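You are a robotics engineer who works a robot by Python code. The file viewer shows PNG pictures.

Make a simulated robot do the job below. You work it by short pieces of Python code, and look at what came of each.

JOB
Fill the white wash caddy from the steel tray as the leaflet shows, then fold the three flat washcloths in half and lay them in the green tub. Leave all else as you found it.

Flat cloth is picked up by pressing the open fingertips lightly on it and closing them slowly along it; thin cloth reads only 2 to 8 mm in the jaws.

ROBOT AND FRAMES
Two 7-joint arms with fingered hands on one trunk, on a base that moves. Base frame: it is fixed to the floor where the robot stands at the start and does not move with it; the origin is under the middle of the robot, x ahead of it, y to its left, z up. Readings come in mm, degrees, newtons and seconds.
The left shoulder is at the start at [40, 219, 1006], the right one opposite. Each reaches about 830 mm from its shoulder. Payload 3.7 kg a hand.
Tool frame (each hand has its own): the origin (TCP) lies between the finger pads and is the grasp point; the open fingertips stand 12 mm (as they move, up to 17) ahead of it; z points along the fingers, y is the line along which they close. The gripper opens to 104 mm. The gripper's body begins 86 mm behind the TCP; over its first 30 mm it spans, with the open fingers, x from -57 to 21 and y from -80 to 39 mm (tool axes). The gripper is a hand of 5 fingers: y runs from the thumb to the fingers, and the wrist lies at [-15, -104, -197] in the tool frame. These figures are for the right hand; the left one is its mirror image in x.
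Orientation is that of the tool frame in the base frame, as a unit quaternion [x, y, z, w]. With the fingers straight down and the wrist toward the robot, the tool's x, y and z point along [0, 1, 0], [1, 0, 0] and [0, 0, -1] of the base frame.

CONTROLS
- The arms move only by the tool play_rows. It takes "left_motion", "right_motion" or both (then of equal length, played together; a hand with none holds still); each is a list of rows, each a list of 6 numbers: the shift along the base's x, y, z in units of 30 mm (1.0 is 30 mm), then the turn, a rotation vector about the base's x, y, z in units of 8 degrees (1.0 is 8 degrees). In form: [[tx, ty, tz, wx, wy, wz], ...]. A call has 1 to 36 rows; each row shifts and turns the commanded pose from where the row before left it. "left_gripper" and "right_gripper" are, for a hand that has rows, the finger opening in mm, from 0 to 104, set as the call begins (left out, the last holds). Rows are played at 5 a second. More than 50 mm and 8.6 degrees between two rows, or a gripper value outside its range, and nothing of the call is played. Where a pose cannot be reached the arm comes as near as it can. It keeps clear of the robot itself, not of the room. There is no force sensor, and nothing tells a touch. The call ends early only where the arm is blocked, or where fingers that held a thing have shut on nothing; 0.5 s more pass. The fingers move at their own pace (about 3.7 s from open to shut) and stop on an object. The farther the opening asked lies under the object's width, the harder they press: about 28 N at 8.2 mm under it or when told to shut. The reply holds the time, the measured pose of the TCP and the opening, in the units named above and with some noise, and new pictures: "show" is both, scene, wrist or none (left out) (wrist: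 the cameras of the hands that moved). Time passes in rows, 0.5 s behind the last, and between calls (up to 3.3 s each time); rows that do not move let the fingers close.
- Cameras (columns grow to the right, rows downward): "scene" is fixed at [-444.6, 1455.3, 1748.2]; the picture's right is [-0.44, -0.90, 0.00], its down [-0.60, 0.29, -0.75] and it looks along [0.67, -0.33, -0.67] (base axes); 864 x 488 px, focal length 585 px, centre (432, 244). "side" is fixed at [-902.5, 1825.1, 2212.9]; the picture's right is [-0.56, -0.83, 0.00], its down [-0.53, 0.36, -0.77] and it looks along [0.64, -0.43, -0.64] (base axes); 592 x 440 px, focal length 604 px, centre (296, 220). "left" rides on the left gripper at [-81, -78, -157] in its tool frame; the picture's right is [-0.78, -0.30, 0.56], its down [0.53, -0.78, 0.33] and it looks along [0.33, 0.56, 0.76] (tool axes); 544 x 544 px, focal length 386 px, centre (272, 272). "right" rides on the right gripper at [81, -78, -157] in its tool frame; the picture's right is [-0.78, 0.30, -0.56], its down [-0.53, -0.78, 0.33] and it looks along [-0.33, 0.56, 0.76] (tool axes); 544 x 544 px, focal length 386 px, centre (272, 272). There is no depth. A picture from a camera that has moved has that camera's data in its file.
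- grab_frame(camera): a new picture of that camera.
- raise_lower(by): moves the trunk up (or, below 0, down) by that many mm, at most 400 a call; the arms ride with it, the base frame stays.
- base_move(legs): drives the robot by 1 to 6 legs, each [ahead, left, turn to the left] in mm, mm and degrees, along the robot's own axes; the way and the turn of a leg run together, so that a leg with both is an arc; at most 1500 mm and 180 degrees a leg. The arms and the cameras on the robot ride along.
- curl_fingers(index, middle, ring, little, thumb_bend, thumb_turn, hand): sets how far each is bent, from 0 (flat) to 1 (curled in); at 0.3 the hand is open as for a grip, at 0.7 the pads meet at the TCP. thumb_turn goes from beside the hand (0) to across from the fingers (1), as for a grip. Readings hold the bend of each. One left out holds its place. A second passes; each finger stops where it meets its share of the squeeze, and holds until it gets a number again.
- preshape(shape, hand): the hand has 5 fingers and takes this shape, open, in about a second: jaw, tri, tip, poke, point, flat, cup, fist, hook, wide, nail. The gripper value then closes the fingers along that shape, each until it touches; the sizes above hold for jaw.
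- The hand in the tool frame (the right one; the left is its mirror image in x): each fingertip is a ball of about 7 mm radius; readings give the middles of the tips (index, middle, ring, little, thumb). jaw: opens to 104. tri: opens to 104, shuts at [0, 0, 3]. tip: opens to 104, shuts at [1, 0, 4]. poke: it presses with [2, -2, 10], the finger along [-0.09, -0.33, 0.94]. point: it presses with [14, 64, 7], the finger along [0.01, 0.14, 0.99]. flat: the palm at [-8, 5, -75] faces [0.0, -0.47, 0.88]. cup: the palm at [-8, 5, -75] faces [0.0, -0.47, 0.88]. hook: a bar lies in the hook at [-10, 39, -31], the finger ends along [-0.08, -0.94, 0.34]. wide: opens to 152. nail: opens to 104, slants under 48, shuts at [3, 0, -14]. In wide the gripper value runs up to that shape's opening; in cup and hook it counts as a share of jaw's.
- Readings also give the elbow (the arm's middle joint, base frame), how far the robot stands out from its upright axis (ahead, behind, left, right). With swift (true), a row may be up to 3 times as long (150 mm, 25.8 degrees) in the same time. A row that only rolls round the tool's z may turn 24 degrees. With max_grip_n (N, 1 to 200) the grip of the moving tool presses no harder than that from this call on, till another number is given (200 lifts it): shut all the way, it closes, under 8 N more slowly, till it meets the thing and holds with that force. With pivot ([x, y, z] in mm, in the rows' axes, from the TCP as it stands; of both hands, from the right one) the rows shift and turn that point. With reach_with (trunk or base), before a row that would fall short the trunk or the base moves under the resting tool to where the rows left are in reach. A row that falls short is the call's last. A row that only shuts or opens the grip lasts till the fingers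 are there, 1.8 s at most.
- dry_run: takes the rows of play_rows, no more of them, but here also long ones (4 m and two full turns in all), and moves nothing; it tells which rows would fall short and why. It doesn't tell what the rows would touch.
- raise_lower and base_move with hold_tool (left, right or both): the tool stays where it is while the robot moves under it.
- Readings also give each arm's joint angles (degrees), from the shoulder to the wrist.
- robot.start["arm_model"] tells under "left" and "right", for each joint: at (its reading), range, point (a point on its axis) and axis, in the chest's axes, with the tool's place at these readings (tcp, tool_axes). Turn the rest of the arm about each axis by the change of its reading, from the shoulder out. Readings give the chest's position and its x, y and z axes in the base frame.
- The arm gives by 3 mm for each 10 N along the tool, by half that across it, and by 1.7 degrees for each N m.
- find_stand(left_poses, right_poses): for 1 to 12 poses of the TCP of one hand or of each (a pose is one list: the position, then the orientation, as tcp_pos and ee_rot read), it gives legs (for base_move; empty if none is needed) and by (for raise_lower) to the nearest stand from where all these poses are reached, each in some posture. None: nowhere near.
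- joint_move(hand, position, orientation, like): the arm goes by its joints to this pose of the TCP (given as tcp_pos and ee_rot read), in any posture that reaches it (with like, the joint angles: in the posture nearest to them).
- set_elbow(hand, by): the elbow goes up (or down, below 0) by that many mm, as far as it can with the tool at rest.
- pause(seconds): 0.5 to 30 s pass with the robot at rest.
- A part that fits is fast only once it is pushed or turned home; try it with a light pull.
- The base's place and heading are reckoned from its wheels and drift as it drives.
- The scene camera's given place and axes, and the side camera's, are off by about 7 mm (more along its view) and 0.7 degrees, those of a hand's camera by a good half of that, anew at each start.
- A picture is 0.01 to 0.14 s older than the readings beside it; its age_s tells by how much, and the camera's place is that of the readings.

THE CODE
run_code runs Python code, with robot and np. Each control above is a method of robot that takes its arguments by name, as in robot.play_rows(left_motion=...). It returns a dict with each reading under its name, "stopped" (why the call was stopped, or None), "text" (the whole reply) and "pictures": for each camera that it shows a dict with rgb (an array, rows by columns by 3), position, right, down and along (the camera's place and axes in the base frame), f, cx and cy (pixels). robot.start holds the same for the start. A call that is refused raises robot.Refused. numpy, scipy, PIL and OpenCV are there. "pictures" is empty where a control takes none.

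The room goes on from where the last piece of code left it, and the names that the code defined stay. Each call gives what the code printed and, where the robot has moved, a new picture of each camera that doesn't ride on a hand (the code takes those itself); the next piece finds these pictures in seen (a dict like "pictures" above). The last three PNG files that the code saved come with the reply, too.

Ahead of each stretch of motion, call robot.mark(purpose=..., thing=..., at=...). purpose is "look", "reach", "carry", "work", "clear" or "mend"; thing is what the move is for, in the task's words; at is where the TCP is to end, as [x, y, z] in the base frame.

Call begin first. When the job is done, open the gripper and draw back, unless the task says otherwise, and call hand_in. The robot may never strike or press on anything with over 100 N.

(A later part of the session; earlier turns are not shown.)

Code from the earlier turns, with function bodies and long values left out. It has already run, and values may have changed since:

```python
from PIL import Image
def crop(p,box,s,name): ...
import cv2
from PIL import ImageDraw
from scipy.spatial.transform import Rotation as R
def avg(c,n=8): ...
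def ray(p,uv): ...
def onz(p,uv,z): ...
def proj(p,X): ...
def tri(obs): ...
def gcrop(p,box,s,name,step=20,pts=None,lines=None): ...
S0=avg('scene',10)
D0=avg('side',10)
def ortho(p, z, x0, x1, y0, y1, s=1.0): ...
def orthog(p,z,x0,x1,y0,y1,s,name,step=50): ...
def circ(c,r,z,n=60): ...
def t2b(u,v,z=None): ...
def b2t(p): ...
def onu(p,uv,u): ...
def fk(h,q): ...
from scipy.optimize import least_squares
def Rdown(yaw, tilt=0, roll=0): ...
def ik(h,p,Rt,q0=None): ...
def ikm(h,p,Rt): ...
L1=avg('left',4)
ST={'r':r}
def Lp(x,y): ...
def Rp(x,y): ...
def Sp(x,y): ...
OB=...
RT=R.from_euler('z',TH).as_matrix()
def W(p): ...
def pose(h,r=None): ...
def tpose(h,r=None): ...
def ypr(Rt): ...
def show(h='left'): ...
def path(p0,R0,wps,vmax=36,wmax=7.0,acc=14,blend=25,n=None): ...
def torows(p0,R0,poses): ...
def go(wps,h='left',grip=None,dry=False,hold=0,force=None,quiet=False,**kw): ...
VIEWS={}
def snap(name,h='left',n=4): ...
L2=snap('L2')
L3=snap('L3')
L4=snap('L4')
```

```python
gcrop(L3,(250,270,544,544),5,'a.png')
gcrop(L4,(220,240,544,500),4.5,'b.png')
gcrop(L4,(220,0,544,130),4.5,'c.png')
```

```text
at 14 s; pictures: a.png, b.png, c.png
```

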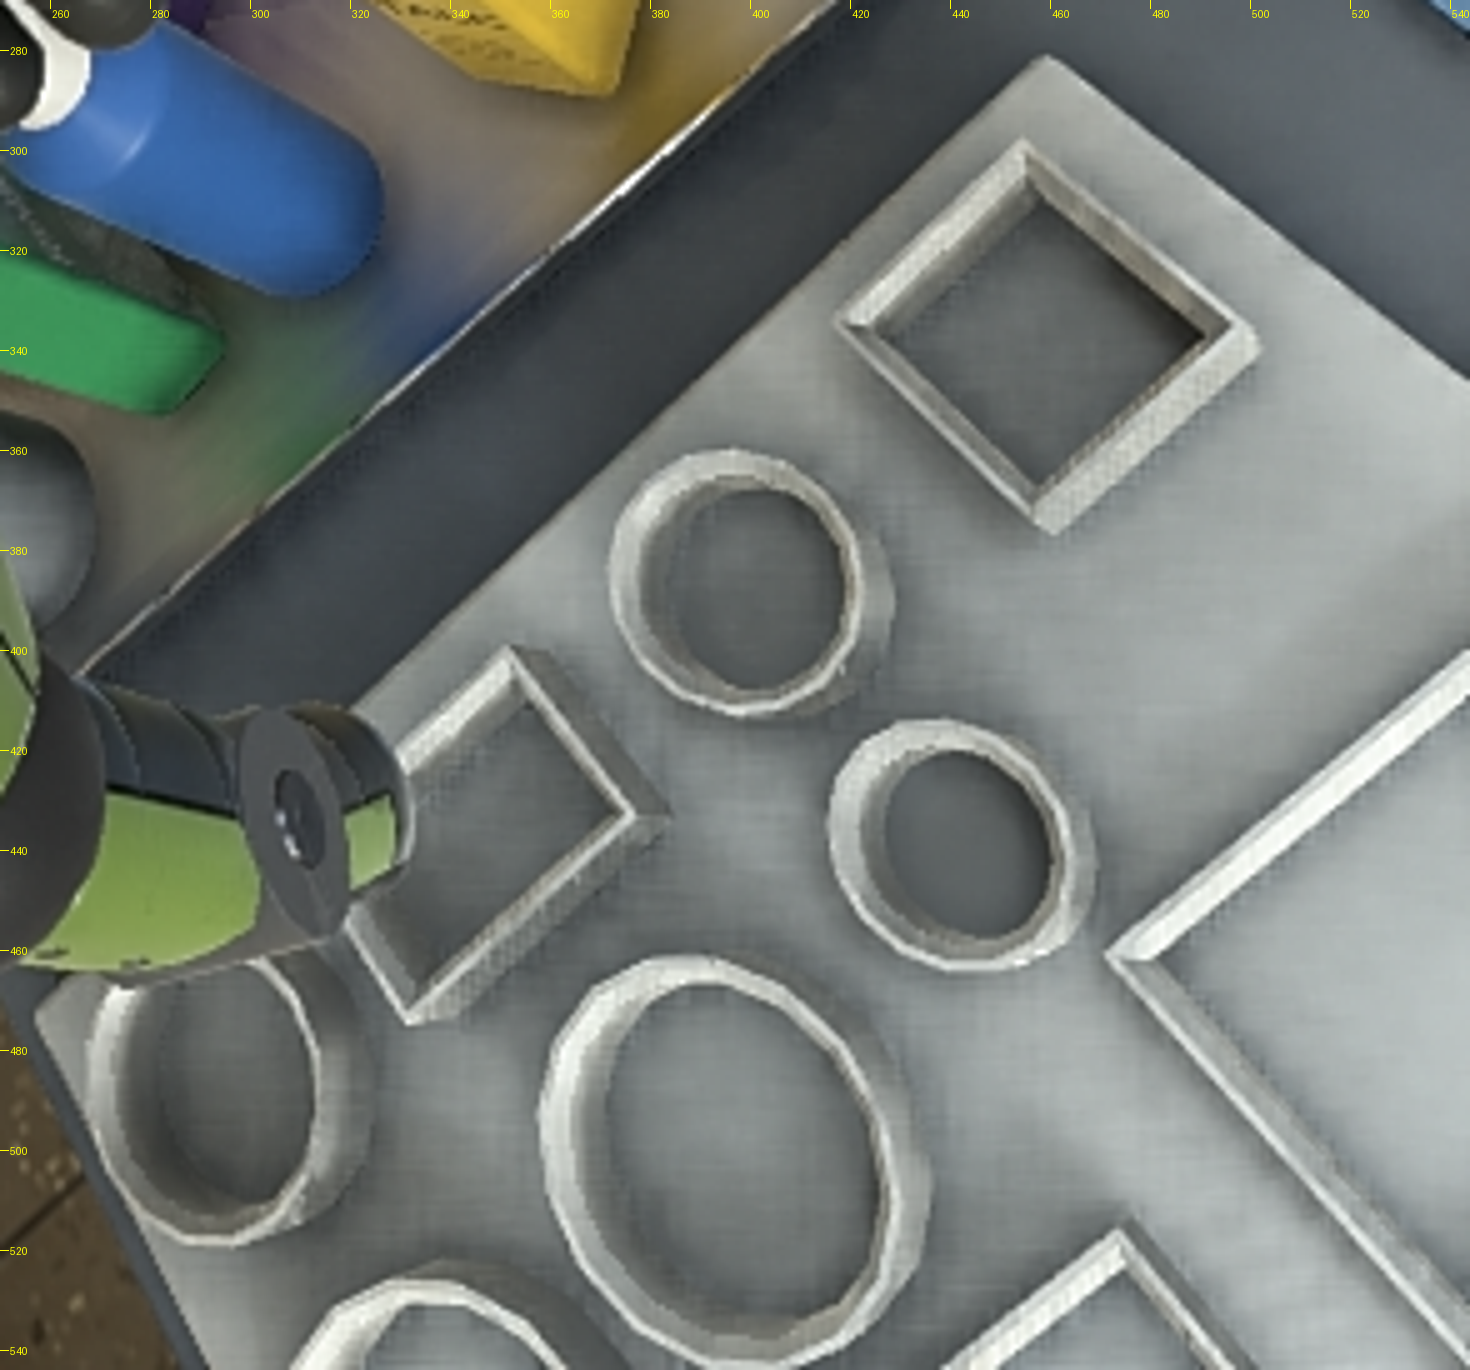

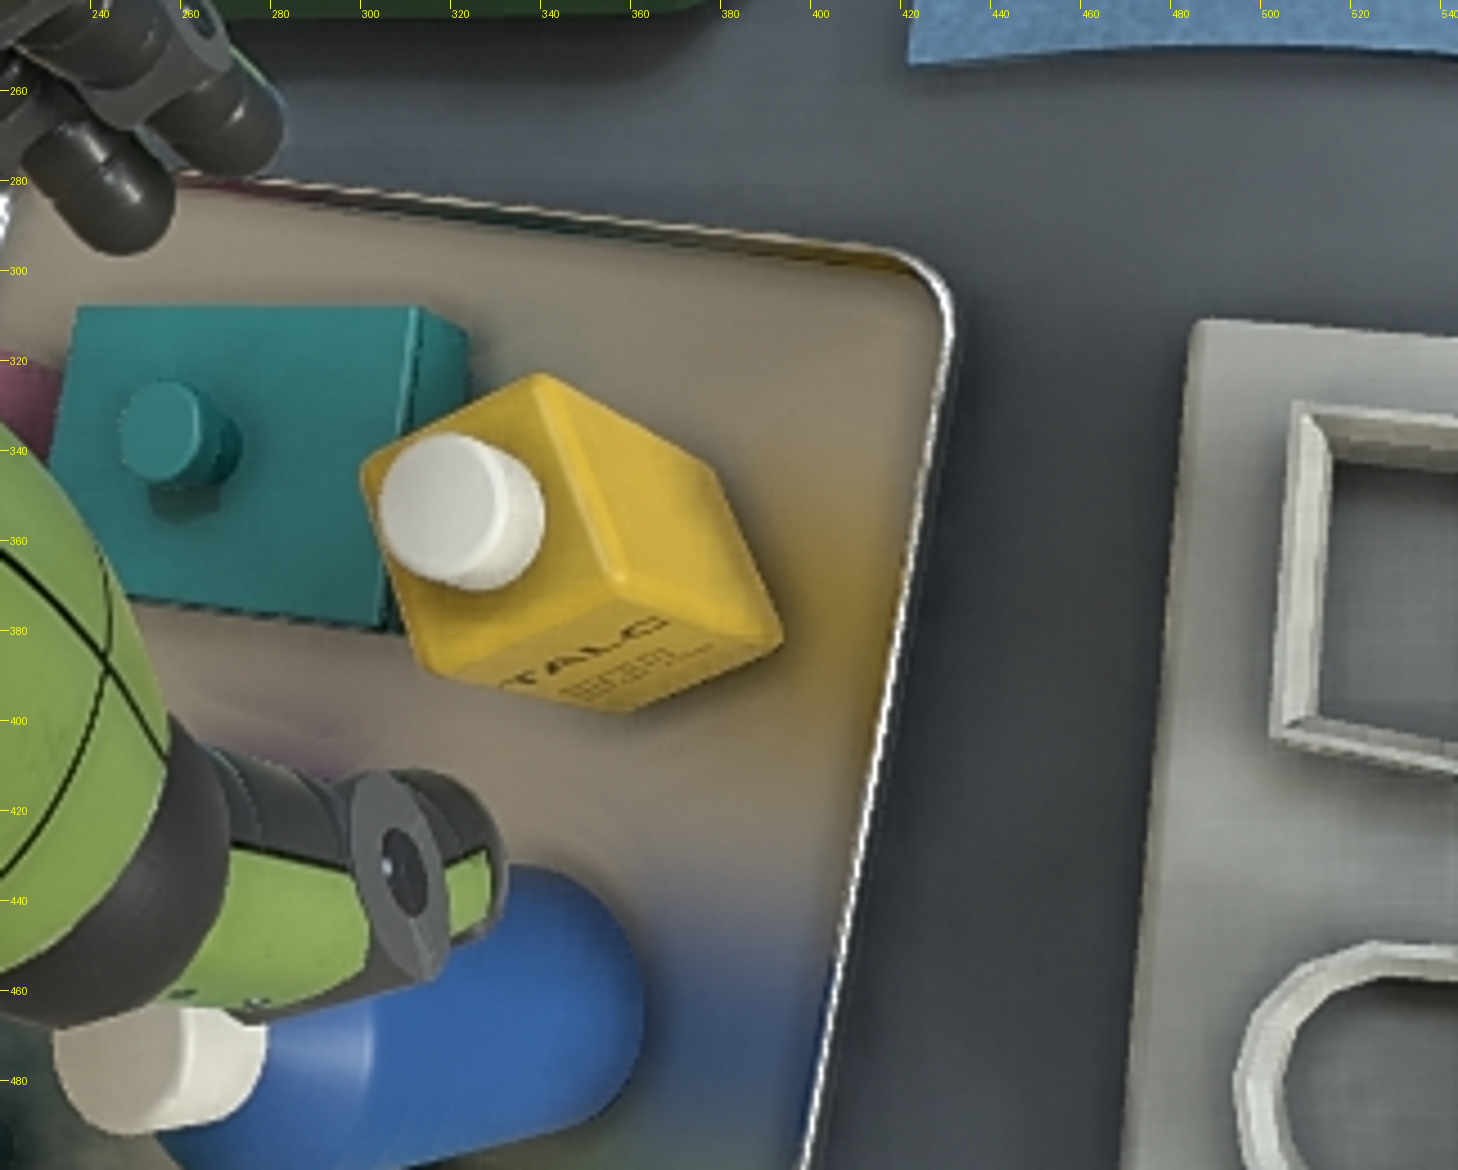

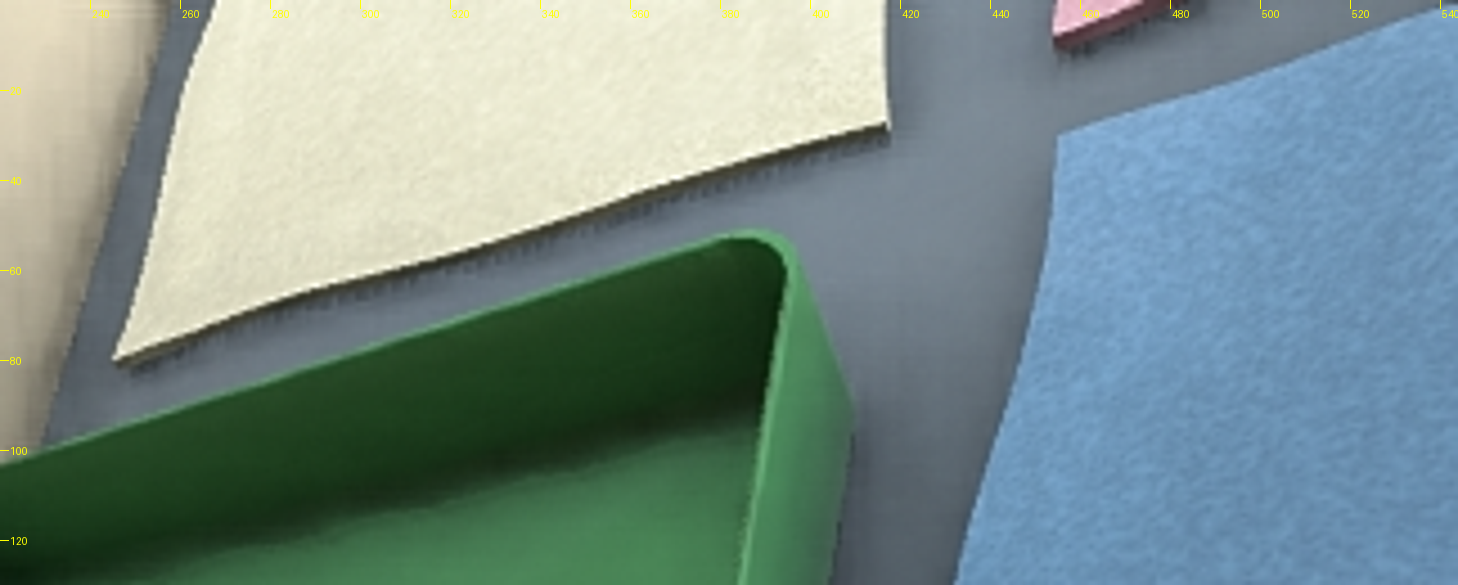

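```python
def mk(x0,y0,s): return lambda x,y:(x0+x/s,y0+y/s)
a1=mk(290,60,5.5);b1=mk(360,240,5);a2=mk(240,60,5.5);b2=mk(320,230,4.5);a3=mk(200,130,5.5);b3=mk(250,270,5);a4=mk(220,240,4.5);c4=mk(220,0,4.5)
sb=mk(400,290,7)
OBS={
'pinkcap':{'L1':a1(722,123),'L2':a2(696,101),'L3':a3(217,101),'R1':Rp(519,333),'S0':Sp(800,140)},
'talccap':{'L1':a1(1112,598),'L2':a2(1101,645),'L3':a3(695,616),'L4':a4(440,507),'R1':Rp(108,770),'S0':Sp(1181,552)},
'knob':{'L1':a1(948,456),'L2':a2(966,481),'L3':a3(578,431),'L4':a4(163,432),'R1':Rp(330,643),'S0':Sp(975,484)},
'bluecap':{'L1':a1(744,697),'L2':a2(676,763),'S0':Sp(925,556)},
'greencap':{'L1':a1(555,823),'L2':a2(483,905),'L3':a3(114,997),'S0':Sp(743,657)},
'lid1':{'L1':a1(953,334),'L2':a2(984,340),'L3':a3(591,282),'L4':a4(78,306),'R1':Rp(485,622),'S0':Sp(941,403)},
'lid2':{'L1':a1(760,494),'L2':a2(778,520),'L3':a3(425,490),'R1':Rp(290,513),'S0':Sp(779,509)},
'lid3':{'L1':a1(964,667),'L2':a2(989,724),'L4':a4(376,623)},
'lid4':{'L1':a1(1184,508),'L2':a2(1222,533),'L3':a3(845,447),'L4':a4(416,306),'R1':Rp(349,837),'S0':Sp(1128,540)},
'tabFL':{'L1':a1(18,686),'L2':a2(28,735)},
'tabNL':{'L1':b1(512,1302),'D0':(190+637/5,140+1102/5)},
'cadFL':{'L1':b1(112,482),'L2':b2(28,621),'L3':b3(32,1015),'S0':sb(76,560)},
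'cadFR':{'L3':b3(1047,51),'L4':a4(1194,317),'R1':Rp(109,1270)},
'cadNL':{'L1':b1(488,1166),'L2':b2(365,1394),'S0':sb(548,1082)},
'g1':{'L1':b1(390,372),'L2':b2(286,523),'S0':sb(366,398)},
'g2':{'L1':b1(599,254),'L2':b2(494,402),'L3':b3(509,645),'S0':sb(532,291)},
'g3':{'L1':b1(693,373),'L2':b2(585,538),'L3':b3(638,815),'S0':sb(620,371)},
'g4':{'L1':b1(475,496),'L2':b2(366,660),'L3':b3(407,1027),'S0':sb(454,487)},
't1':{'L2':b2(831,196),'L3':b3(834,321),'L4':a4(1269,735),'S0':sb(748,143)},
't2':{'L3':b3(1022,140),'L4':a4(1292,400),'S0':sb(864,54)},
't3':{'L3':b3(1245,323),'S0':sb(980,155)},
't4':{'L2':b2(978,378),'L3':b3(1035,519),'S0':sb(862,240)},
'b1':{'L1':b1(685,822),'L2':b2(566,1028),'S0':sb(672,727)},
'b2':{'L2':b2(922,872),'L3':b3(1120,1229),'S0':sb(894,567)},
'b4':{'L1':b1(796,985),'L2':b2(672,1217),'S0':sb(773,826)},
's1':{'L2':b2(954,686),'L3':b3(1104,955),'S0':sb(888,448)},
'bl4':{'L3':a3(1397,483),'L4':a4(907,64),'R1':Rp(385,1195),'S0':(521.2,276.2),'D0':(190+681/5,140+557/5)},
'bl1':{'L4':c4(1059,133),'S0':(595.6,232),'D0':(371.6,217.8),'R1':(780-544,385.5)},
'cr3':{'L4':c4(888,122),'S0':(589,219.6),'D0':(190+884/5,140+352/5),'R1':(803-544,368)},
'cr4':{'L4':c4(112,359),'S0':(519.8,171.2),'D0':(190+632/5,140+207/5)},
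'pk4':{'L4':c4(1053,37),'S0':(602.6,225.6),'D0':(190+929/5,140+367/5)},
'tabFR':{'S0':(575,137),'D0':(352.4,153)},
}
VIEWS['S0']=S0;VIEWS['D0']=D0
def camRt(p):
    M=np.array([p['right'],p['down'],p['along']]).T; u,_,vt=np.linalg.svd(M); return RT.T@(u@vt), b2t(p['position'])
# nominal mounts
MOUNT={}
for nm,h in (('L1','left'),('R1','right')):
    Rc,pc=camRt(VIEWS[nm]); p,Rt=tpose(h,VIEWS[nm]['r']); MOUNT[h]=(Rt.T@Rc,Rt.T@(pc-p)); print(h,MOUNT[h][1].round(2),MOUNT[h][0].T.round(4))
for nm in ('L2','L3','L4'):
    Rc,pc=camRt(VIEWS[nm]); p,Rt=tpose('left',VIEWS[nm]['r']); print((Rt.T@(pc-p)).round(2),np.degrees(R.from_matrix(Rt.T@Rc@MOUNT['left'][0].T).as_rotvec()).round(2))
gcrop(L4,(210,235,300,305),12,'a.png',step=10); gcrop(L4,(280,395,350,475),12,'b.png',step=10)
```

```text
left [ -81.    -77.99 -157.23] [[-0.7766 -0.2956  0.5563]
 [ 0.5341 -0.7772  0.3326]
 [ 0.3341  0.5554  0.7615]]
right [  81.18  -77.26 -157.26] [[-0.7749  0.2968 -0.558 ]
 [-0.5363 -0.7759  0.3322]
 [-0.3344  0.5567  0.7604]]
[ -81.1   -78.16 -156.72] [-0.1   0.05  0.03]
[ -80.66  -78.41 -157.37] [-0.02 -0.01  0.06]
[ -81.11  -78.24 -157.35] [-0.   -0.01  0.02]
at 14 s; pictures: a.png, b.png
```

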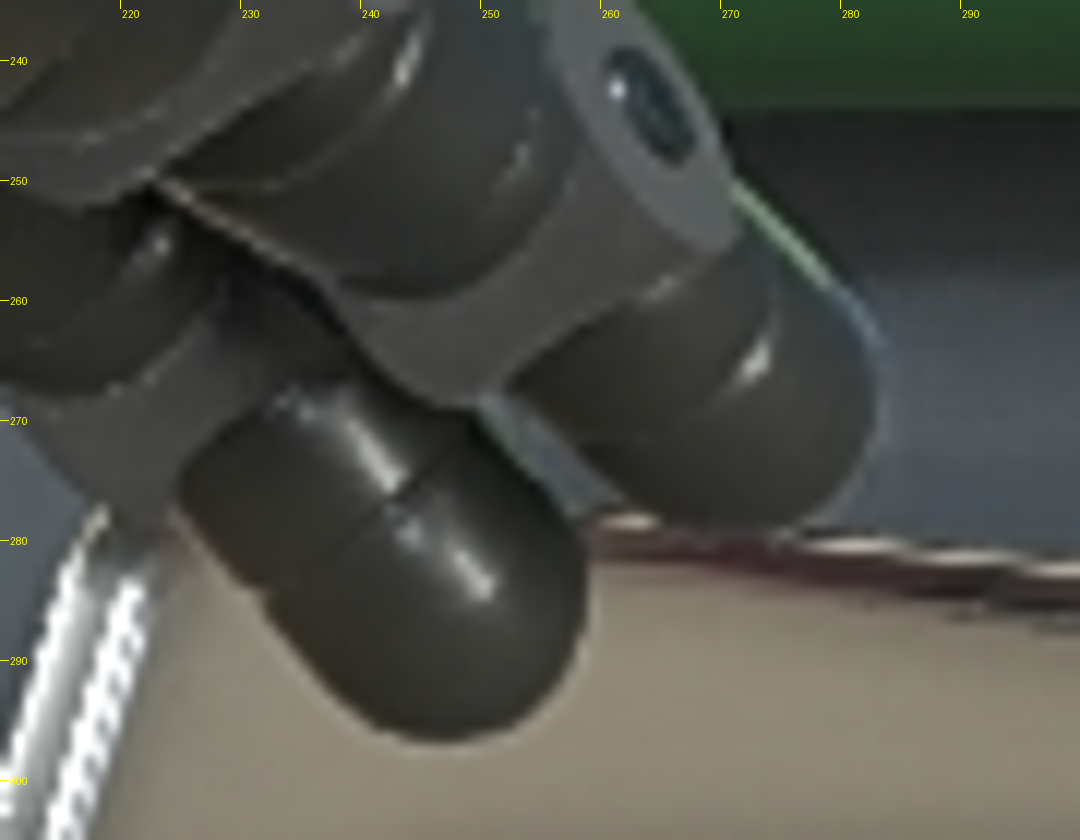

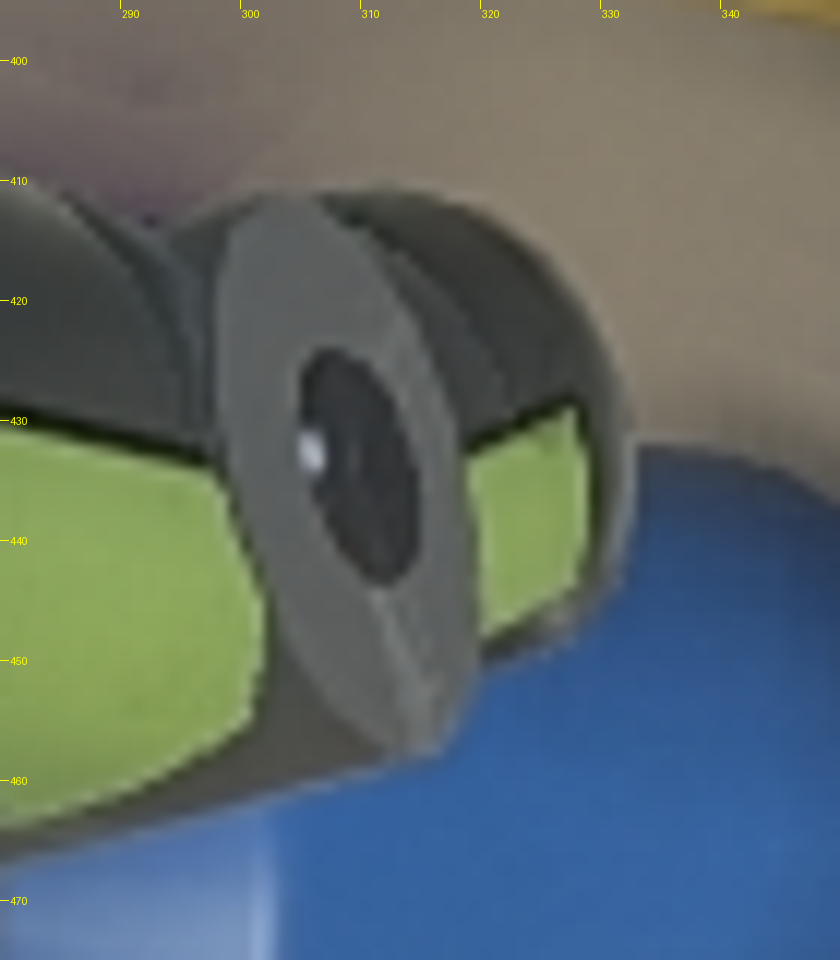

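```python
TIPS=[('left',[-8.0,42.2,4.4],(270.8,266.8),0.8),('left',[9.0,43.1,4.3],(246.9,284.6),0.8),('left',[-0.1,-42.9,3.1],(312.5,431.7),1.5)]
def rv(x): return R.from_rotvec(np.radians(x)).as_matrix()
def pj(Rc,pc,f,c,X):
    d=(np.asarray(X,float)-pc)@Rc; return np.stack([c[0]+f*d[...,0]/d[...,2],c[1]+f*d[...,1]/d[...,2]],-1)
def toolof(p):
    Rc,pc=camRt(p); Rm,pm=MOUNT[p['h']]; Rt=Rc@Rm.T; return pc-Rt@pm,Rt
CAL={'left':np.zeros(6),'right':np.zeros(6)}
def mount(h,x=None):
    x=CAL[h] if x is None else x
    return rv(x[3:])@MOUNT[h][0],MOUNT[h][1]+x[:3]
def camof(p,dx,cal=None):
    if 'h' in p:
        pt,Rt=toolof(p); pt=pt+dx[:3]; Rt=rv(dx[3:])@Rt; Rm,pm=mount(p['h'],cal)
        return Rt@Rm,pt+Rt@pm
    Rc,pc=camRt(p); return rv(dx[3:])@Rc,pc+dx[:3]
LEVEL=[['lid1','lid2','lid3','lid4'],['g1','g2','g3','g4','t1','t2','t3','t4'],['b1','b2','b4'],['cadFL','cadFR','cadNL'],['bl4','bl1','cr3','cr4','pk4'],['tabFL','tabNL','tabFR']]
def BA(vn,verbose=True):
    pn=[k for k in OBS if sum(v in vn for v in OBS[k])>=2]
    X0=[]
    for k in pn:
        o=[(VIEWS[v],uv) for v,uv in OBS[k].items() if v in vn]; X0.append(b2t(tri(o)[0]))
    def unpack(x): return x[:6],x[6:12],x[12:12+6*len(vn)].reshape(-1,6),x[12+6*len(vn):].reshape(-1,3)
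    def f(x,rep=False):
        cl,cr,dv,X=unpack(x); res=[cl[:3]/2.5,cl[3:]/0.3,cr[:3]/2.5,cr[3:]/0.3]; cams={}; cal={'left':cl,'right':cr}
        for v,d in zip(vn,dv):
            p=VIEWS[v]; cams[v]=camof(p,d,cal.get(p.get('h')))
            sg=(1.0,0.15) if p.get('h')=='left' else (4,0.4) if 'h' in p else (40,1.5)
            res+=[d[:3]/sg[0],d[3:]/sg[1]]
        for k,Xk in zip(pn,X):
            for v,uv in OBS[k].items():
                if v in cams:
                    p=VIEWS[v]; e=pj(*cams[v],p['f'],(p['cx'],p['cy']),Xk)-uv; res.append(e/0.4)
                    if rep and np.abs(e).max()>0.7: print('   ',k,v,e.round(1))
        for h,Xt,uv,sg in TIPS:
            e=pj(*mount(h,cal[h]),385.5,(272,272),Xt)-uv; res.append(e/sg)
            if rep: print('tip',e.round(1))
        for g in LEVEL:
            z=np.array([X[pn.index(k)][2] for k in g if k in pn]); res.append((z-z.mean())/0.7)
        return np.concatenate(res)
    s=least_squares(f,np.r_[np.zeros(12+6*len(vn)),np.ravel(X0)],loss='soft_l1',f_scale=2)
    cl,cr,dv,X=unpack(s.x)
    if verbose:
        f(s.x,True); print('cost',s.cost,len(s.fun)-len(s.x),'cal',cl.round(2),cr.round(2))
        for v,d in zip(vn,dv): print(v,d.round(2))
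        for k,Xk in zip(pn,X): print(k,Xk.round(1))
    CAL['left']=cl;CAL['right']=cr
    for v,d in zip(vn,dv): VIEWS[v]['dx']=d
    return dict(zip(pn,X))
PT=BA(['L1','L2','L3','L4','R1','S0','D0'])
```

```text
lid4 R1 [ 1.  -0.2]
    lid4 S0 [4.5 2.4]
    g4 L2 [-0.7 -0. ]
    g4 L3 [0.7 0. ]
    t2 S0 [0.3 1. ]
    t4 L2 [-0.3 -1.9]
    t4 L3 [0.1 0.7]
    cr3 R1 [-1.6  0.1]
tip [-0.2  1.9]
tip [-0.1 -1. ]
tip [ 0.1 -1.6]
cost 91.17614851439325 172 cal [ 1.89  1.17  1.42  0.07  0.2  -0.06] [-0.09  1.09 -1.44  0.02  0.04  0.14]
L1 [ 0.15  0.43 -0.27  0.14  0.01 -0.05]
L2 [ 0.06 -0.4   0.15 -0.03 -0.03 -0.06]
L3 [-0.5  -0.92 -0.81 -0.11  0.04  0.02]
L4 [ 0.11  0.9   0.71  0.05 -0.02  0.08]
R1 [ 2.91 -0.22  3.93  0.13  0.16 -0.29]
S0 [-5.45  1.18 -9.37  0.31  0.33  0.87]
D0 [  0.5   -5.52 -15.06  -0.04  -0.25  -0.22]
pinkcap [476.7 650.7 922.9]
talccap [305.4 655.9 898.8]
knob [399.3 648.2 849.2]
bluecap [315.9 732.2 933. ]
greencap [325.8 781.5 918.2]
lid1 [448.2 621.6 829.7]
lid2 [441.7 684.9 828.9]
lid3 [352.3 674.9 829.4]
lid4 [358.4 612.3 830. ]
tabFL [588.7 915.6 801.8]
tabNL [ -7.2 901.  801.8]
cadFL [214.4 893.5 812.3]
cadFR [221.2 594.1 812.2]
cadNL [ 20.  889.  811.7]
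g1 [196.4 807.6 835.4]
g2 [198.  747.3 835.3]
g3 [159.9 746.2 835.6]
g4 [157.6 806.3 835.4]
t1 [202.9 659.2 834.6]
t2 [204.  611.3 835.9]
t3 [156.7 610.4 835.5]
t4 [154.2 658.3 835. ]
b1 [ 70.5 805.9 826.9]
b2 [ 72.4 725.3 826.9]
b4 [ 32.2 804.5 827. ]
s1 [101.1 699.3 827.2]
bl4 [275.8 547.6 806.4]
bl1 [276.8 299.9 807.1]
cr3 [319.4 275.2 805.3]
cr4 [574.4 270.8 806.4]
pk4 [282.  267.8 806.4]
tabFR [607.8  13.2 801.8]
at 14 s; pictures: none, as the robot has not moved
```

```python
from scipy.spatial import ConvexHull
from scipy.ndimage import map_coordinates, gaussian_filter1d
def ring(r,z,n=48):
    t=np.linspace(0,2*np.pi,n,endpoint=False); return np.stack([r*np.cos(t),r*np.sin(t),np.full(n,float(z))],-1)
def rcyl(r,z0,z1,e=1.0):
    return np.vstack([ring(r-e+e*np.cos(a),z0+e-e*np.sin(a)) for a in (0,.78,1.57)]+[ring(r-e+e*np.cos(a),z1-e+e*np.sin(a)) for a in (0,.4,.78,1.17,1.57)])
_S=np.array([[np.cos(a)*np.cos(b),np.sin(a)*np.cos(b),np.sin(b)] for a in np.linspace(0,np.pi/2,4) for b in np.linspace(0,np.pi/2,4)])
def rbox(a,b,z0,z1,e=1.0):
    c=np.array([a/2-e,b/2-e,(z1-z0)/2-e])+e*_S
    return np.vstack([c*[i,j,k] for i in(-1,1) for j in(-1,1) for k in(-1,1)])+[0,0,(z0+z1)/2]
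def shape(k,d):
    if k in('talc','green'): return [(k,rbox(d[0],d[1],0,d[2],2.0)),('white',rcyl(d[3],d[2],d[4],.8))]
    if k in('pink','blue'): return [(k,np.vstack([rcyl(d[0],0,d[1],1.5),ring(d[3],d[2])])),('white',rcyl(d[3],d[2],d[4],.8))]
    if k=='cup': return [(k,rcyl(d[0],0,d[1],1))]
    if k=='purple': return [(k,rcyl(d[0],0,d[1],1.5))]
    if k=='red': return [(k,rcyl(d[0],0,d[1],1.5)[:144].tolist()+rcyl(d[0],0,d[1],d[2])[144:].tolist())]
    if k=='soap': return [(k,rbox(d[0],d[1],0,d[2],d[3]))]
    if k=='box': return [('teal',rbox(d[0],d[1],0,d[2],1.5))]
    if k=='lid': return [('teal',rbox(d[0],d[1],0,d[2],.5))]
    if k=='brush': return [(k,rbox(d[0],d[1],d[2],d[3],1.5))]
def hsv(c):
    c=np.clip(np.asarray(c,np.float32).reshape(-1,1,3)/255,0,1); return cv2.cvtColor(c,cv2.COLOR_RGB2HSV).reshape(-1,3)
def iscls(cl,c):
    H,S_,V_=hsv(c).T
    return {'talc':(H>38)&(H<58)&(S_>.5),'green':(H>110)&(H<160)&(S_>.35),'pink':((H>325)|(H<2))&(S_>.25)&(S_<.62),'blue':(H>205)&(H<230)&(S_>.5),
     'white':(S_<.2)&(V_>.62),'cup':(S_<.17)&(V_>.3),'purple':(H>255)&(H<300)&(S_>.3),'red':((H<12)|(H>345))&(S_>.55),'soap':(H>38)&(H<65)&(S_>.15)&(S_<.4)&(V_>.4),
     'teal':(H>165)&(H<195)&(S_>.45),'brush':(H>18)&(H<40)&(S_>.45)}[cl]
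def cam(v):
    p=VIEWS[v]; Rc,pc=camof(p,p.get('dx',np.zeros(6))); return Rc,pc,p['f'],(p['cx'],p['cy'])
def oR(x): return R.from_euler('ZYX',[x[3],x[5],x[4]],degrees=True).as_matrix()   # x: u,v,z,yaw,tilt about u,tilt about v
def place(P_,x): return np.asarray(P_)@oR(x).T+x[:3]
def hullsamp(uv,step=1.5):
    H=uv[ConvexHull(uv).vertices]; H=np.vstack([H,H[:1]]); e=np.diff(H,axis=0); l=np.linalg.norm(e,axis=1); s=np.r_[0,np.cumsum(l)]
    x=np.arange(step/2,s[-1],step); i=np.searchsorted(s,x)-1; q=H[i]+e[i]*((x-s[i])/l[i])[:,None]
    return q,np.stack([e[i,1],-e[i,0]],-1)/l[i,None]
def profiles(img,q,n,w):
    t=np.arange(-w-3,w+3.01,.25); pts=q[:,None]+n[:,None]*t[None,:,None]
    return t,np.stack([map_coordinates(img[...,c].astype(float),[pts[...,1]-.5,pts[...,0]-.5],order=1,mode='nearest') for c in range(3)],-1)
def findedges(img,q,n,cl,w):
    t,pr=profiles(img,q,n,w); g=np.linalg.norm(gaussian_filter1d(pr,2.5,axis=1,order=1),axis=2)*4
    N=len(t); c=iscls(cl,pr.reshape(-1,3)).reshape(len(q),N)
    ok=np.zeros_like(c); ok[:,12:N-12]=c[:,12-7:N-12-7]&c[:,12-11:N-12-11]&~c[:,12+9:N-12+9]
    pk=np.zeros_like(c); pk[:,1:-1]=(g[:,1:-1]>=g[:,:-2])&(g[:,1:-1]>g[:,2:])
    sc=g*(ok&pk); j=sc.argmax(1); good=sc.max(1)>6
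    good&=(q[:,0]>4)&(q[:,1]>4)&(q[:,0]<img.shape[1]-4)&(q[:,1]<img.shape[0]-4)
    return (q+n*t[j][:,None])[good],n[good]
def fitobj(k,x,d,views,fx,fd=(),ws=(5,3,2,1.5),prior=None,cams=None,verbose=True,maskf=None):
    x=np.array(x,float);d=np.array(d,float);fx=list(fx);fd=list(fd); x0=x.copy(); d0=d.copy()
    cams=cams or {v:cam(v) for v in views}
    for w in ws:
        E=[]
        for v in views:
            for i,(cl,P_) in enumerate(shape(k,d)):
                q,n=hullsamp(pj(*cams[v],place(P_,x))); 
                if i==0 and len(shape(k,d))>1:
                    from matplotlib.path import Path as _P
                    uv2=pj(*cams[v],place(shape(k,d)[1][1],x)); m=~_P(uv2[ConvexHull(uv2).vertices]).contains_points(q,radius=4); q,n=q[m],n[m]
                e,n=findedges(VIEWS[v]['rgb'],q,n,cl,w if v[0] in 'LR' else min(w,2.5))
                if maskf is not None and len(e): m=maskf(v,e); e,n=e[m],n[m]
                if len(e): E.append((v,i,e,n))
        def f(y):
            xx=x.copy();dd=d.copy();xx[fx]=y[:len(fx)];dd[fd]=y[len(fx):]; sh=[place(P_,xx) for _,P_ in shape(k,dd)]
            res=[(pj(*cams[v],sh[i])@n.T).max(0)-(e*n).sum(1) for v,i,e,n in E]
            res.append((dd-d0)[fd]*.1); res.append((xx-x0)[fx]*.02)
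            if prior is not None: res.append(prior(xx))
            return np.concatenate(res)
        s=least_squares(f,np.r_[x[fx],d[fd]],loss='cauchy',f_scale=max(.4,w/4)); x[fx]=s.x[:len(fx)]; d[fd]=s.x[len(fx):]
    if verbose: print(k,x.round(1),d.round(1),'n',len(s.fun),'med',np.median(np.abs(s.fun)).round(2))
    ST['E']=E
    return x,d
try:
    import matplotlib; print('mpl ok')
except Exception as e: print(e)
def outl(v,k,x,d,c=None):
    out=[]
    for cl,P_ in shape(k,d):
        uv=pj(*(c or cam(v)),place(P_,x)); H=uv[ConvexHull(uv).vertices]; out.append(np.vstack([H,H[:1]]))
    return out
def on(v,uv,z):
    Rc,pc,f,c=cam(v); d=Rc@np.array([(uv[0]-c[0])/f,(uv[1]-c[1])/f,1]); return pc+d*(z-pc[2])/d[2]
def tri2(o):
    A=np.zeros((3,3));b=np.zeros(3)
    for v,uv in o:
        Rc,pc,f,c=cam(v); d=Rc@np.array([(uv[0]-c[0])/f,(uv[1]-c[1])/f,1]);d/=np.linalg.norm(d);M=np.eye(3)-np.outer(d,d);A+=M;b+=M@pc
    X=np.linalg.solve(A,b); return X
for nm,o in {'cup':[('L1',a1(420,1062)),('L2',a2(361,1177)),('S0',Sp(574,910))],'purple':[('L1',a1(660,637)),('L2',a2(650,690)),('S0',Sp(728,592))],'red':[('L1',a1(165,803)),('L2',a2(118,868)),('S0',Sp(207,668))],
 'soap':[('L1',a1(575,452)),('L2',a2(575,470)),('R1',Rp(255,340)),('S0',Sp(592,440))],
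 'box1':[('L1',a1(365,568)),('L2',a2(361,606)),('S0',Sp(358,514))],'box2':[('L1',a1(226,655)),('L2',a2(214,708)),('S0',Sp(187,588))],'box3':[('L1',a1(303,832)),('L2',a2(281,904)),('S0',Sp(318,768))],'box4':[('L1',a1(450,750)),('L2',a2(440,808)),('S0',Sp(490,683))],
 'br1':[('L1',a1(312,962)),('L2',a2(286,1043)),('S0',Sp(350,878))],'talcA':[('L2',a2(1168,777)),('L3',a3(795,748)),('L4',a4(620,580))],'talcB':[('L2',a2(1245,620)),('L3',a3(841,565)),('L4',a4(541,377))],
 'grA':[('L2',a2(525,1040)),('L3',a3(180,1145)),('S0',Sp(772,770))],'grB':[('L2',a2(608,975)),('L3',a3(262,1043)),('S0',Sp(843,732))]}.items(): print(nm,tri2(o).round(1))
```

```text
No module named 'matplotlib'
cup [310.8 843.9 880.7]
purple [399.6 732.7 855.2]
red [436.7 871.8 879.7]
soap [480.8 720.  846. ]
box1 [500.3 787.9 839.4]
box2 [506.7 840.3 837.2]
box3 [429.4 847.2 835.5]
box4 [421.7 795.8 839.6]
br1 [387.7 862.9 836.9]
talcA [281.5 660.1 883.6]
talcB [299.7 632.1 886.4]
grA [300.5 790.6 905.1]
grB [303.6 767.6 903. ]
at 14 s; pictures: none, as the robot has not moved
```

```python
import types,sys
class _P:
    def __init__(s,H): s.eq=ConvexHull(H).equations
    def contains_points(s,q,radius=0): return (q@s.eq[:,:2].T+s.eq[:,2]).max(1)<radius/2
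m=types.ModuleType('matplotlib');mp=types.ModuleType('matplotlib.path');mp.Path=_P;m.path=mp;sys.modules['matplotlib']=m;sys.modules['matplotlib.path']=mp
Z0=804
OBJ={'talc':([305.4,655.9,Z0,-55,0,0],[36,36,82,11,95]),'green':([325.8,781.5,Z0,5,0,0],[50,26,100,10,114]),
'pink':([476.7,650.7,Z0,0,0,0],[16.5,92,102,9.5,119]),'blue':([315.9,732.2,Z0,0,0,0],[21,98,110,11,129]),
'cup':([310.8,843.9,Z0,0,0,0],[28,77]),'purple':([399.6,732.7,Z0,0,0,0],[25,51]),'red':([436.7,871.8,Z0,0,0,0],[13,78,8]),
'soap':([480.8,720,Z0,-7,0,0],[30,60,40,5]),'box':([464.5,818,Z0,-6,0,0],[80,53,35]),'lid':([400,648.4,Z0,6,0,0],[90,63,25]),'brush':([378,828,Z0,-3,0,0],[25,70,14,32])}
VS=['L1','L2','L3','L4','R1','S0']
for k,(x,d) in OBJ.items():
    fx=[0,1]+([3] if k in('talc','green','soap','box','lid','brush') else [])+([2] if k in('talc','blue','green') else [])
    OBJ[k]=fitobj(k,x,d,VS,fx,range(len(d)))
def ov(v,box,s,name,keys=None,extra=[]):
    L=[]
    for k in (keys if keys is not None else OBJ): L+=outl(v,k,*OBJ[k])
    return gcrop(VIEWS[v],box,s,name,lines=L+extra)
ov('L2',(240,60,490,320),5.5,'a.png');ov('S0',(335,195,505,345),8,'b.png');ov('L4',(120,280,420,544),4.5,'c.png')
```

```text
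talc [305.7 655.6 807.1 -60.8   0.    0. ] [37.9 35.2 77.5 10.9 91.2] n 807 med 0.25
green [325.9 781.6 807.2   5.2   0.    0. ] [ 48.7  26.5  97.4  10.9 111.8] n 451 med 0.24
pink [479.1 650.9 804.    0.    0.    0. ] [ 17.9  89.3  99.4  11.4 117.4] n 572 med 0.26
blue [316.6 732.5 805.8   0.    0.    0. ] [ 21.8  97.  107.9  11.3 126.9] n 559 med 0.24
cup [312.2 844.4 804.    0.    0.    0. ] [27.9 76.5] n 160 med 0.23
purple [401.  733.3 804.    0.    0.    0. ] [24.9 50.6] n 216 med 0.24
red [437.9 873.3 804.    0.    0.    0. ] [13.5 76.9  7.1] n 205 med 0.24
soap [480.9 720.4 804.   -5.2   0.    0. ] [34.1 61.1 40.6  7.6] n 246 med 0.16
box [467.5 817.9 804.   -7.1   0.    0. ] [79.1 52.  33.4] n 329 med 0.29
lid [399.8 648.4 804.    6.    0.    0. ] [90.4 63.8 26.1] n 555 med 0.24
brush [379.8 831.2 804.    7.2   0.    0. ] [25.3 62.9 14.4 33.9] n 135 med 0.16
at 14 s; pictures: a.png, b.png, c.png
```

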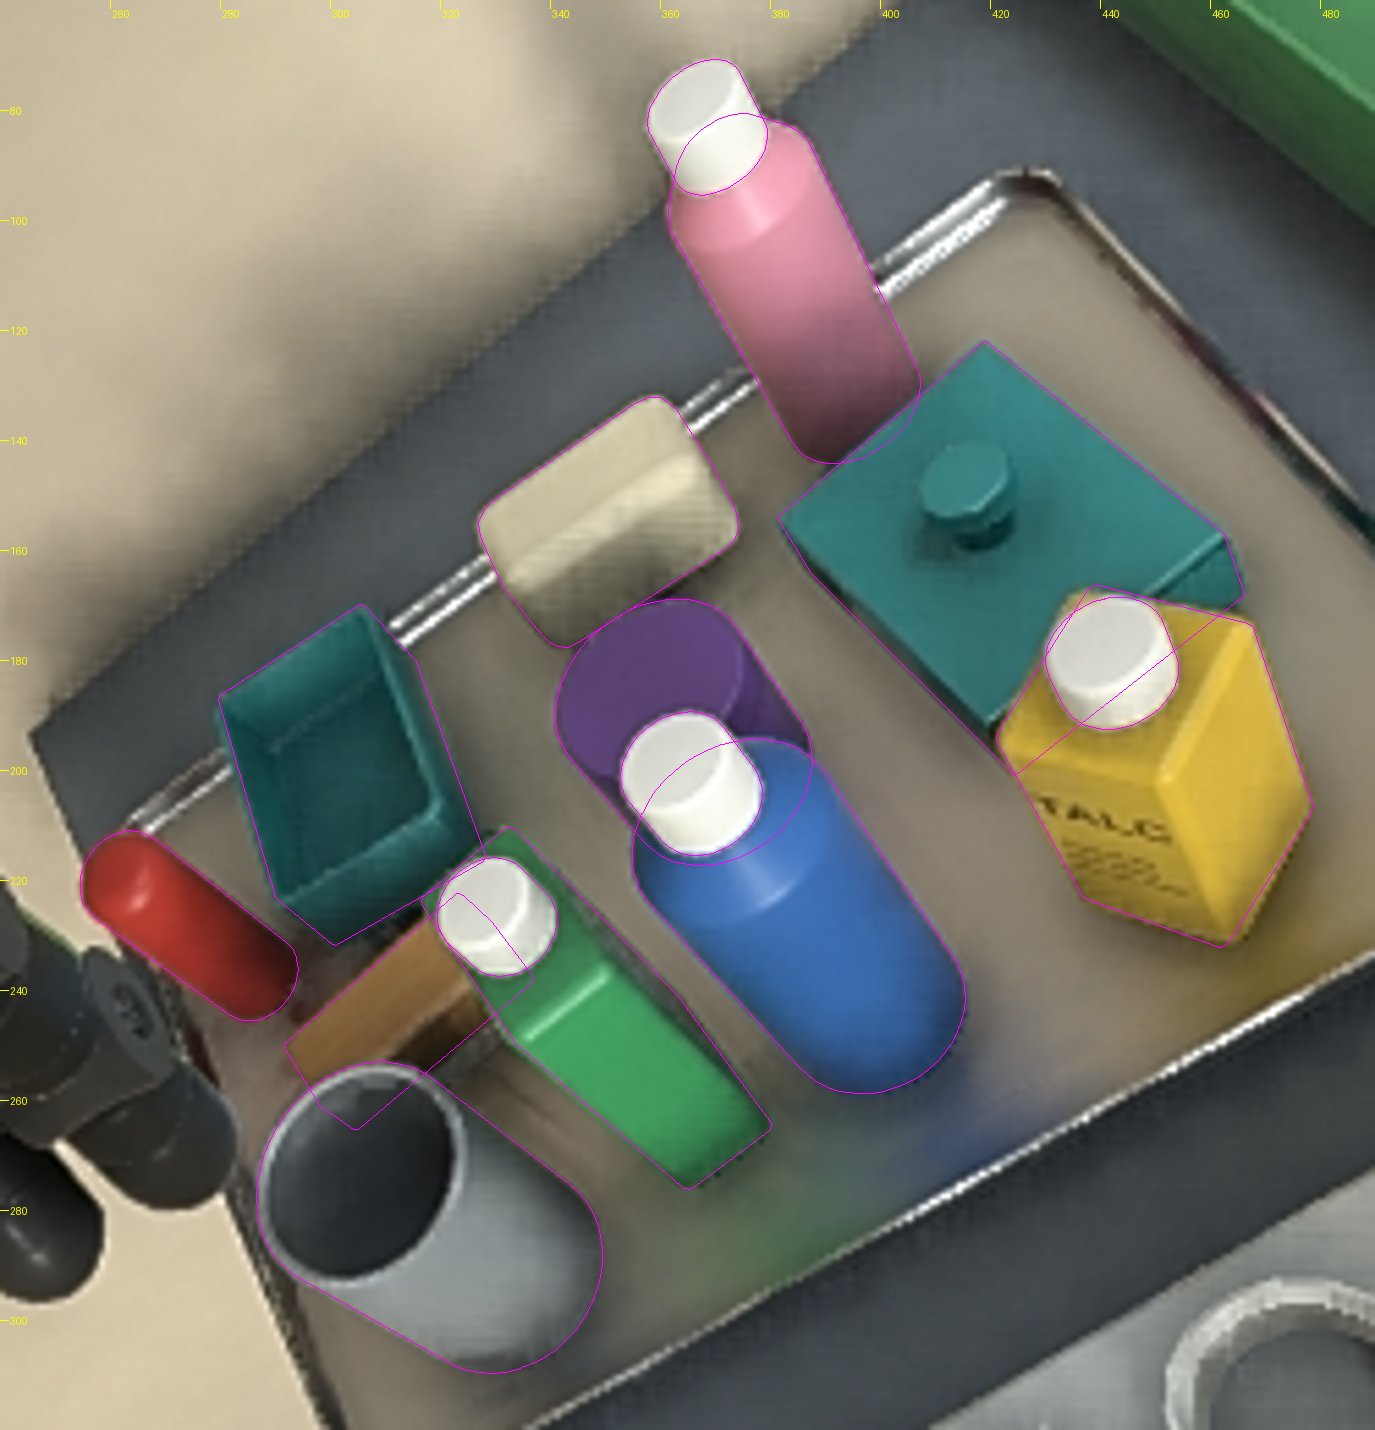

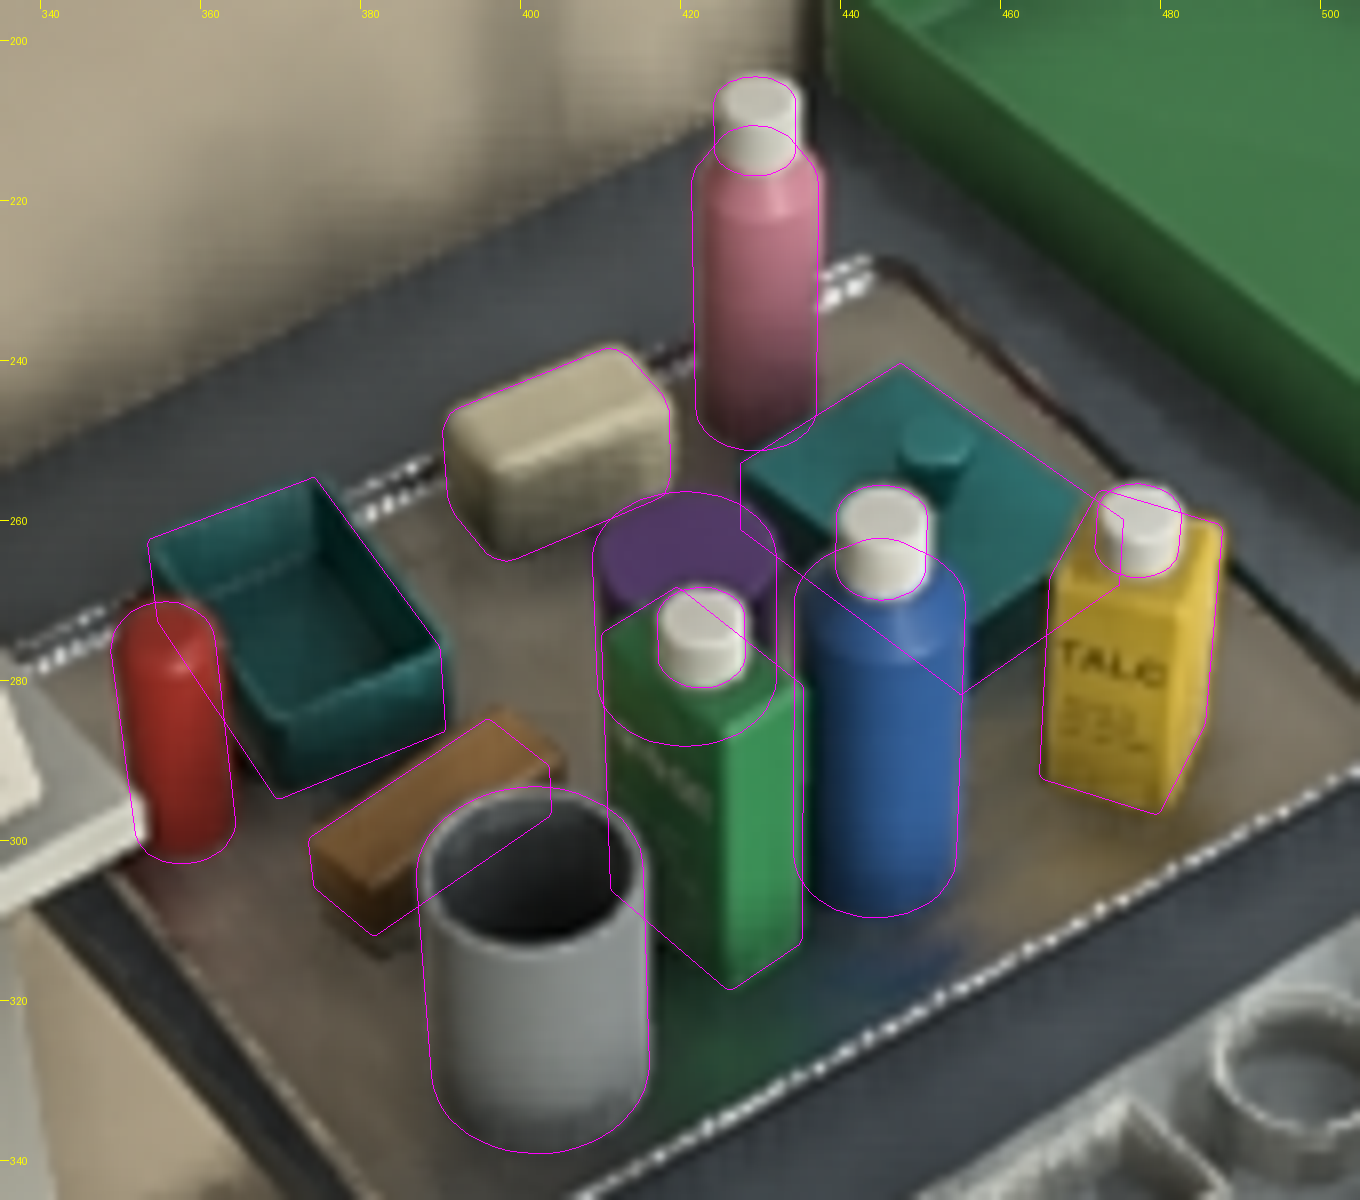

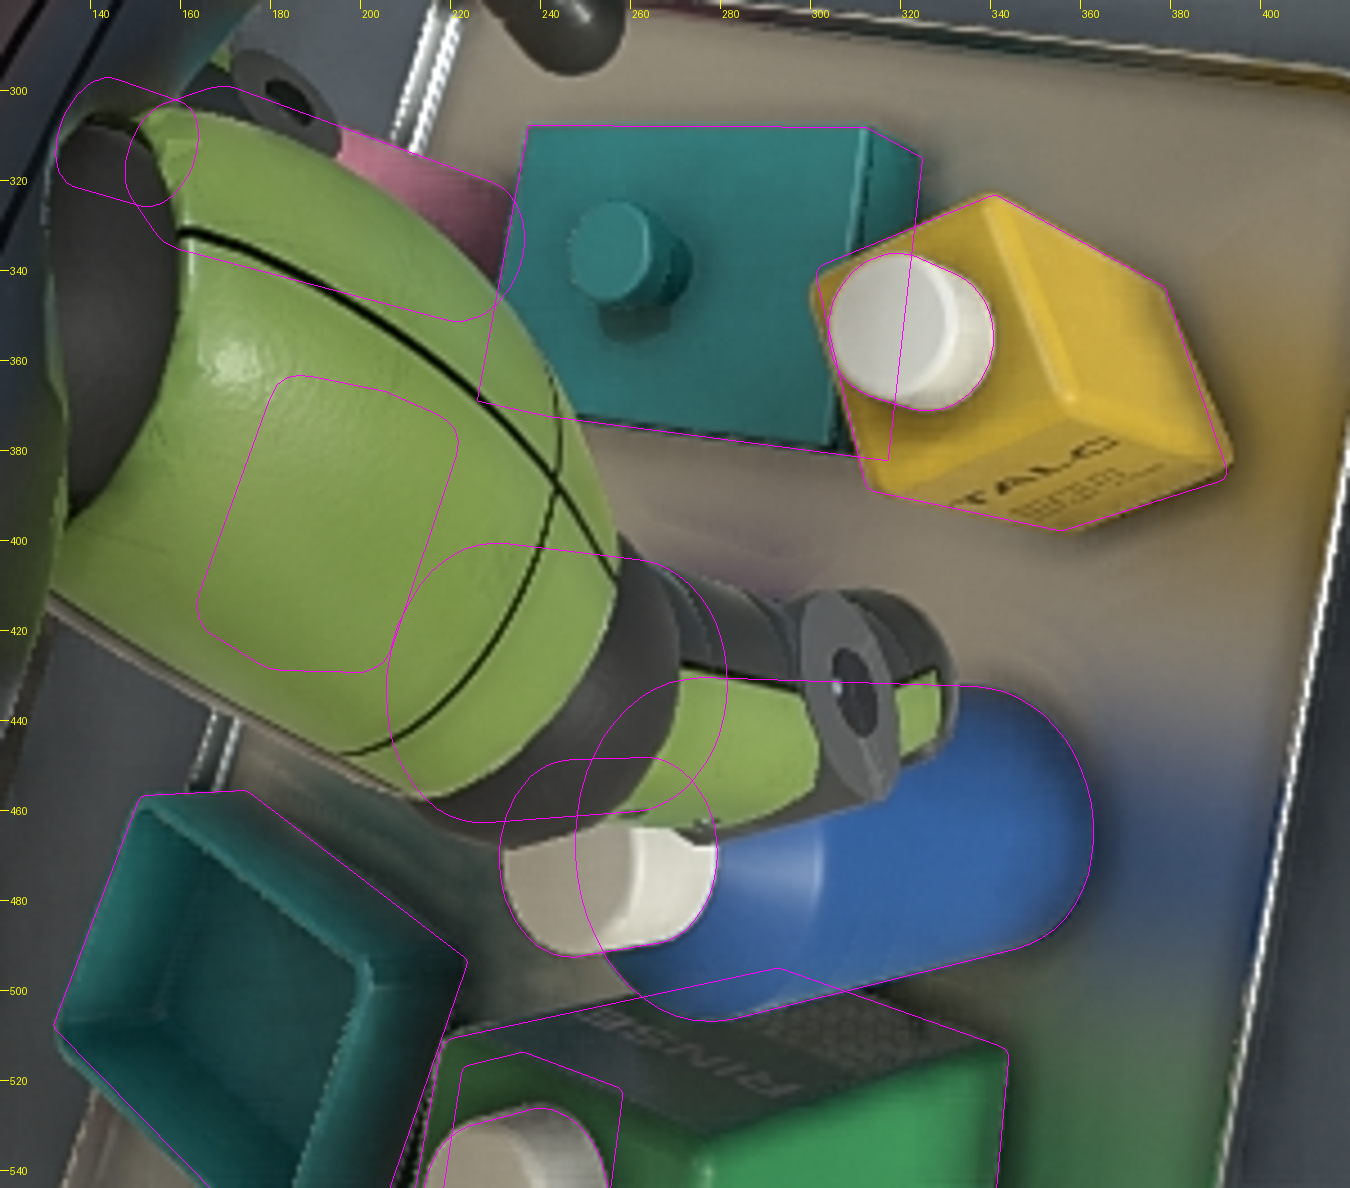

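```python
_shape=shape
def shape(k,d):
    if k in('talc','green'): return [(k,rbox(d[0],d[1],0,d[2],d[5])),('white',rcyl(d[3],d[2],d[4],.8))]
    return _shape(k,d)
OBJ['talc']=fitobj('talc',[305.7,655.6,806,-57,0,0],[37,37,79,11,92,3.5],VS,[0,1,2,3],range(6),ws=(3,3,2,2,1.5))
OBJ['green']=fitobj('green',[325.9,781.6,806,5,0,0],[49,27,98,11,113,3.5],VS,[0,1,2,3],range(6),ws=(3,3,2,2,1.5))
def orth(v,z,u0,u1,v0,v1,s,name=None,lines=[],step=10):
    us=u1-(np.arange(int((u1-u0)*s))+.5)/s; vs=v1-(np.arange(int((v1-v0)*s))+.5)/s
    X,Y=np.meshgrid(us,vs,indexing='ij'); uv=(pj(*cam(v),np.stack([X,Y,np.full_like(X,z)],-1))-.5).astype(np.float32)
    im=Image.fromarray(cv2.remap(VIEWS[v]['rgb'],uv[...,0],uv[...,1],cv2.INTER_CUBIC)); d=ImageDraw.Draw(im)
    for x in range(int(np.ceil(u0/step))*step,int(u1),step): d.line([(0,(u1-x)*s),(6,(u1-x)*s)],fill=(255,255,0)); d.text((8,(u1-x)*s-5),str(x),fill=(255,255,0))
    for y in range(int(np.ceil(v0/step))*step,int(v1),step): d.line([((v1-y)*s,0),((v1-y)*s,6)],fill=(255,255,0)); d.text(((v1-y)*s-8,8),str(y),fill=(255,255,0))
    for L in lines: d.line([((v1-q[1])*s,(u1-q[0])*s) for q in L],fill=(255,0,255))
    if name: im.save(name)
    return im
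def pout(P_,inset=0):
    if len(P_)==4: u,v,z,r=P_; q=ring(r-inset,z)+[u,v,0]
    else:
        u,v,z,a,b,yaw=P_; q=place(np.array([[1,1,0],[1,-1,0],[-1,-1,0],[-1,1,0]])*[a/2-inset,b/2-inset,0],np.array([u,v,z,yaw,0,0]))
    return np.vstack([q,q[:1]])
CY=1.35
PK={'talc':[179.5,634.8,835.4,48,48,CY],'green':[178,776.9,835.4,38.5,60.2,CY],'pink':[178,705,835.4,23],'blue':[176,848,835.4,27],'red':[125,695,835.4,19],'purple':[114,765,835.4,30],'cup':[98,843,835.4,33],
'brush':[52.3,765,827,38.3,80.5,CY],'box':[70.5,653,827,64,90,CY]}
orth('L2',835.4,15,215,590,900,4.8,'a.png',[pout(p) for p in PK.values()])
orth('L3',835.4,15,215,590,900,4.8,'b.png',[pout(p) for p in PK.values()])
ov('L4',(280,300,420,420),9,'c.png',['talc'])
```

```text
talc [305.6 655.6 807.  -61.7   0.    0. ] [39.4 36.3 78.  11.  91.3  4.2] n 803 med 0.26
green [325.9 781.6 807.2   5.2   0.    0. ] [ 48.5  26.4  97.4  10.9 111.9   1.7] n 452 med 0.23
at 14 s; pictures: a.png, b.png, c.png
```

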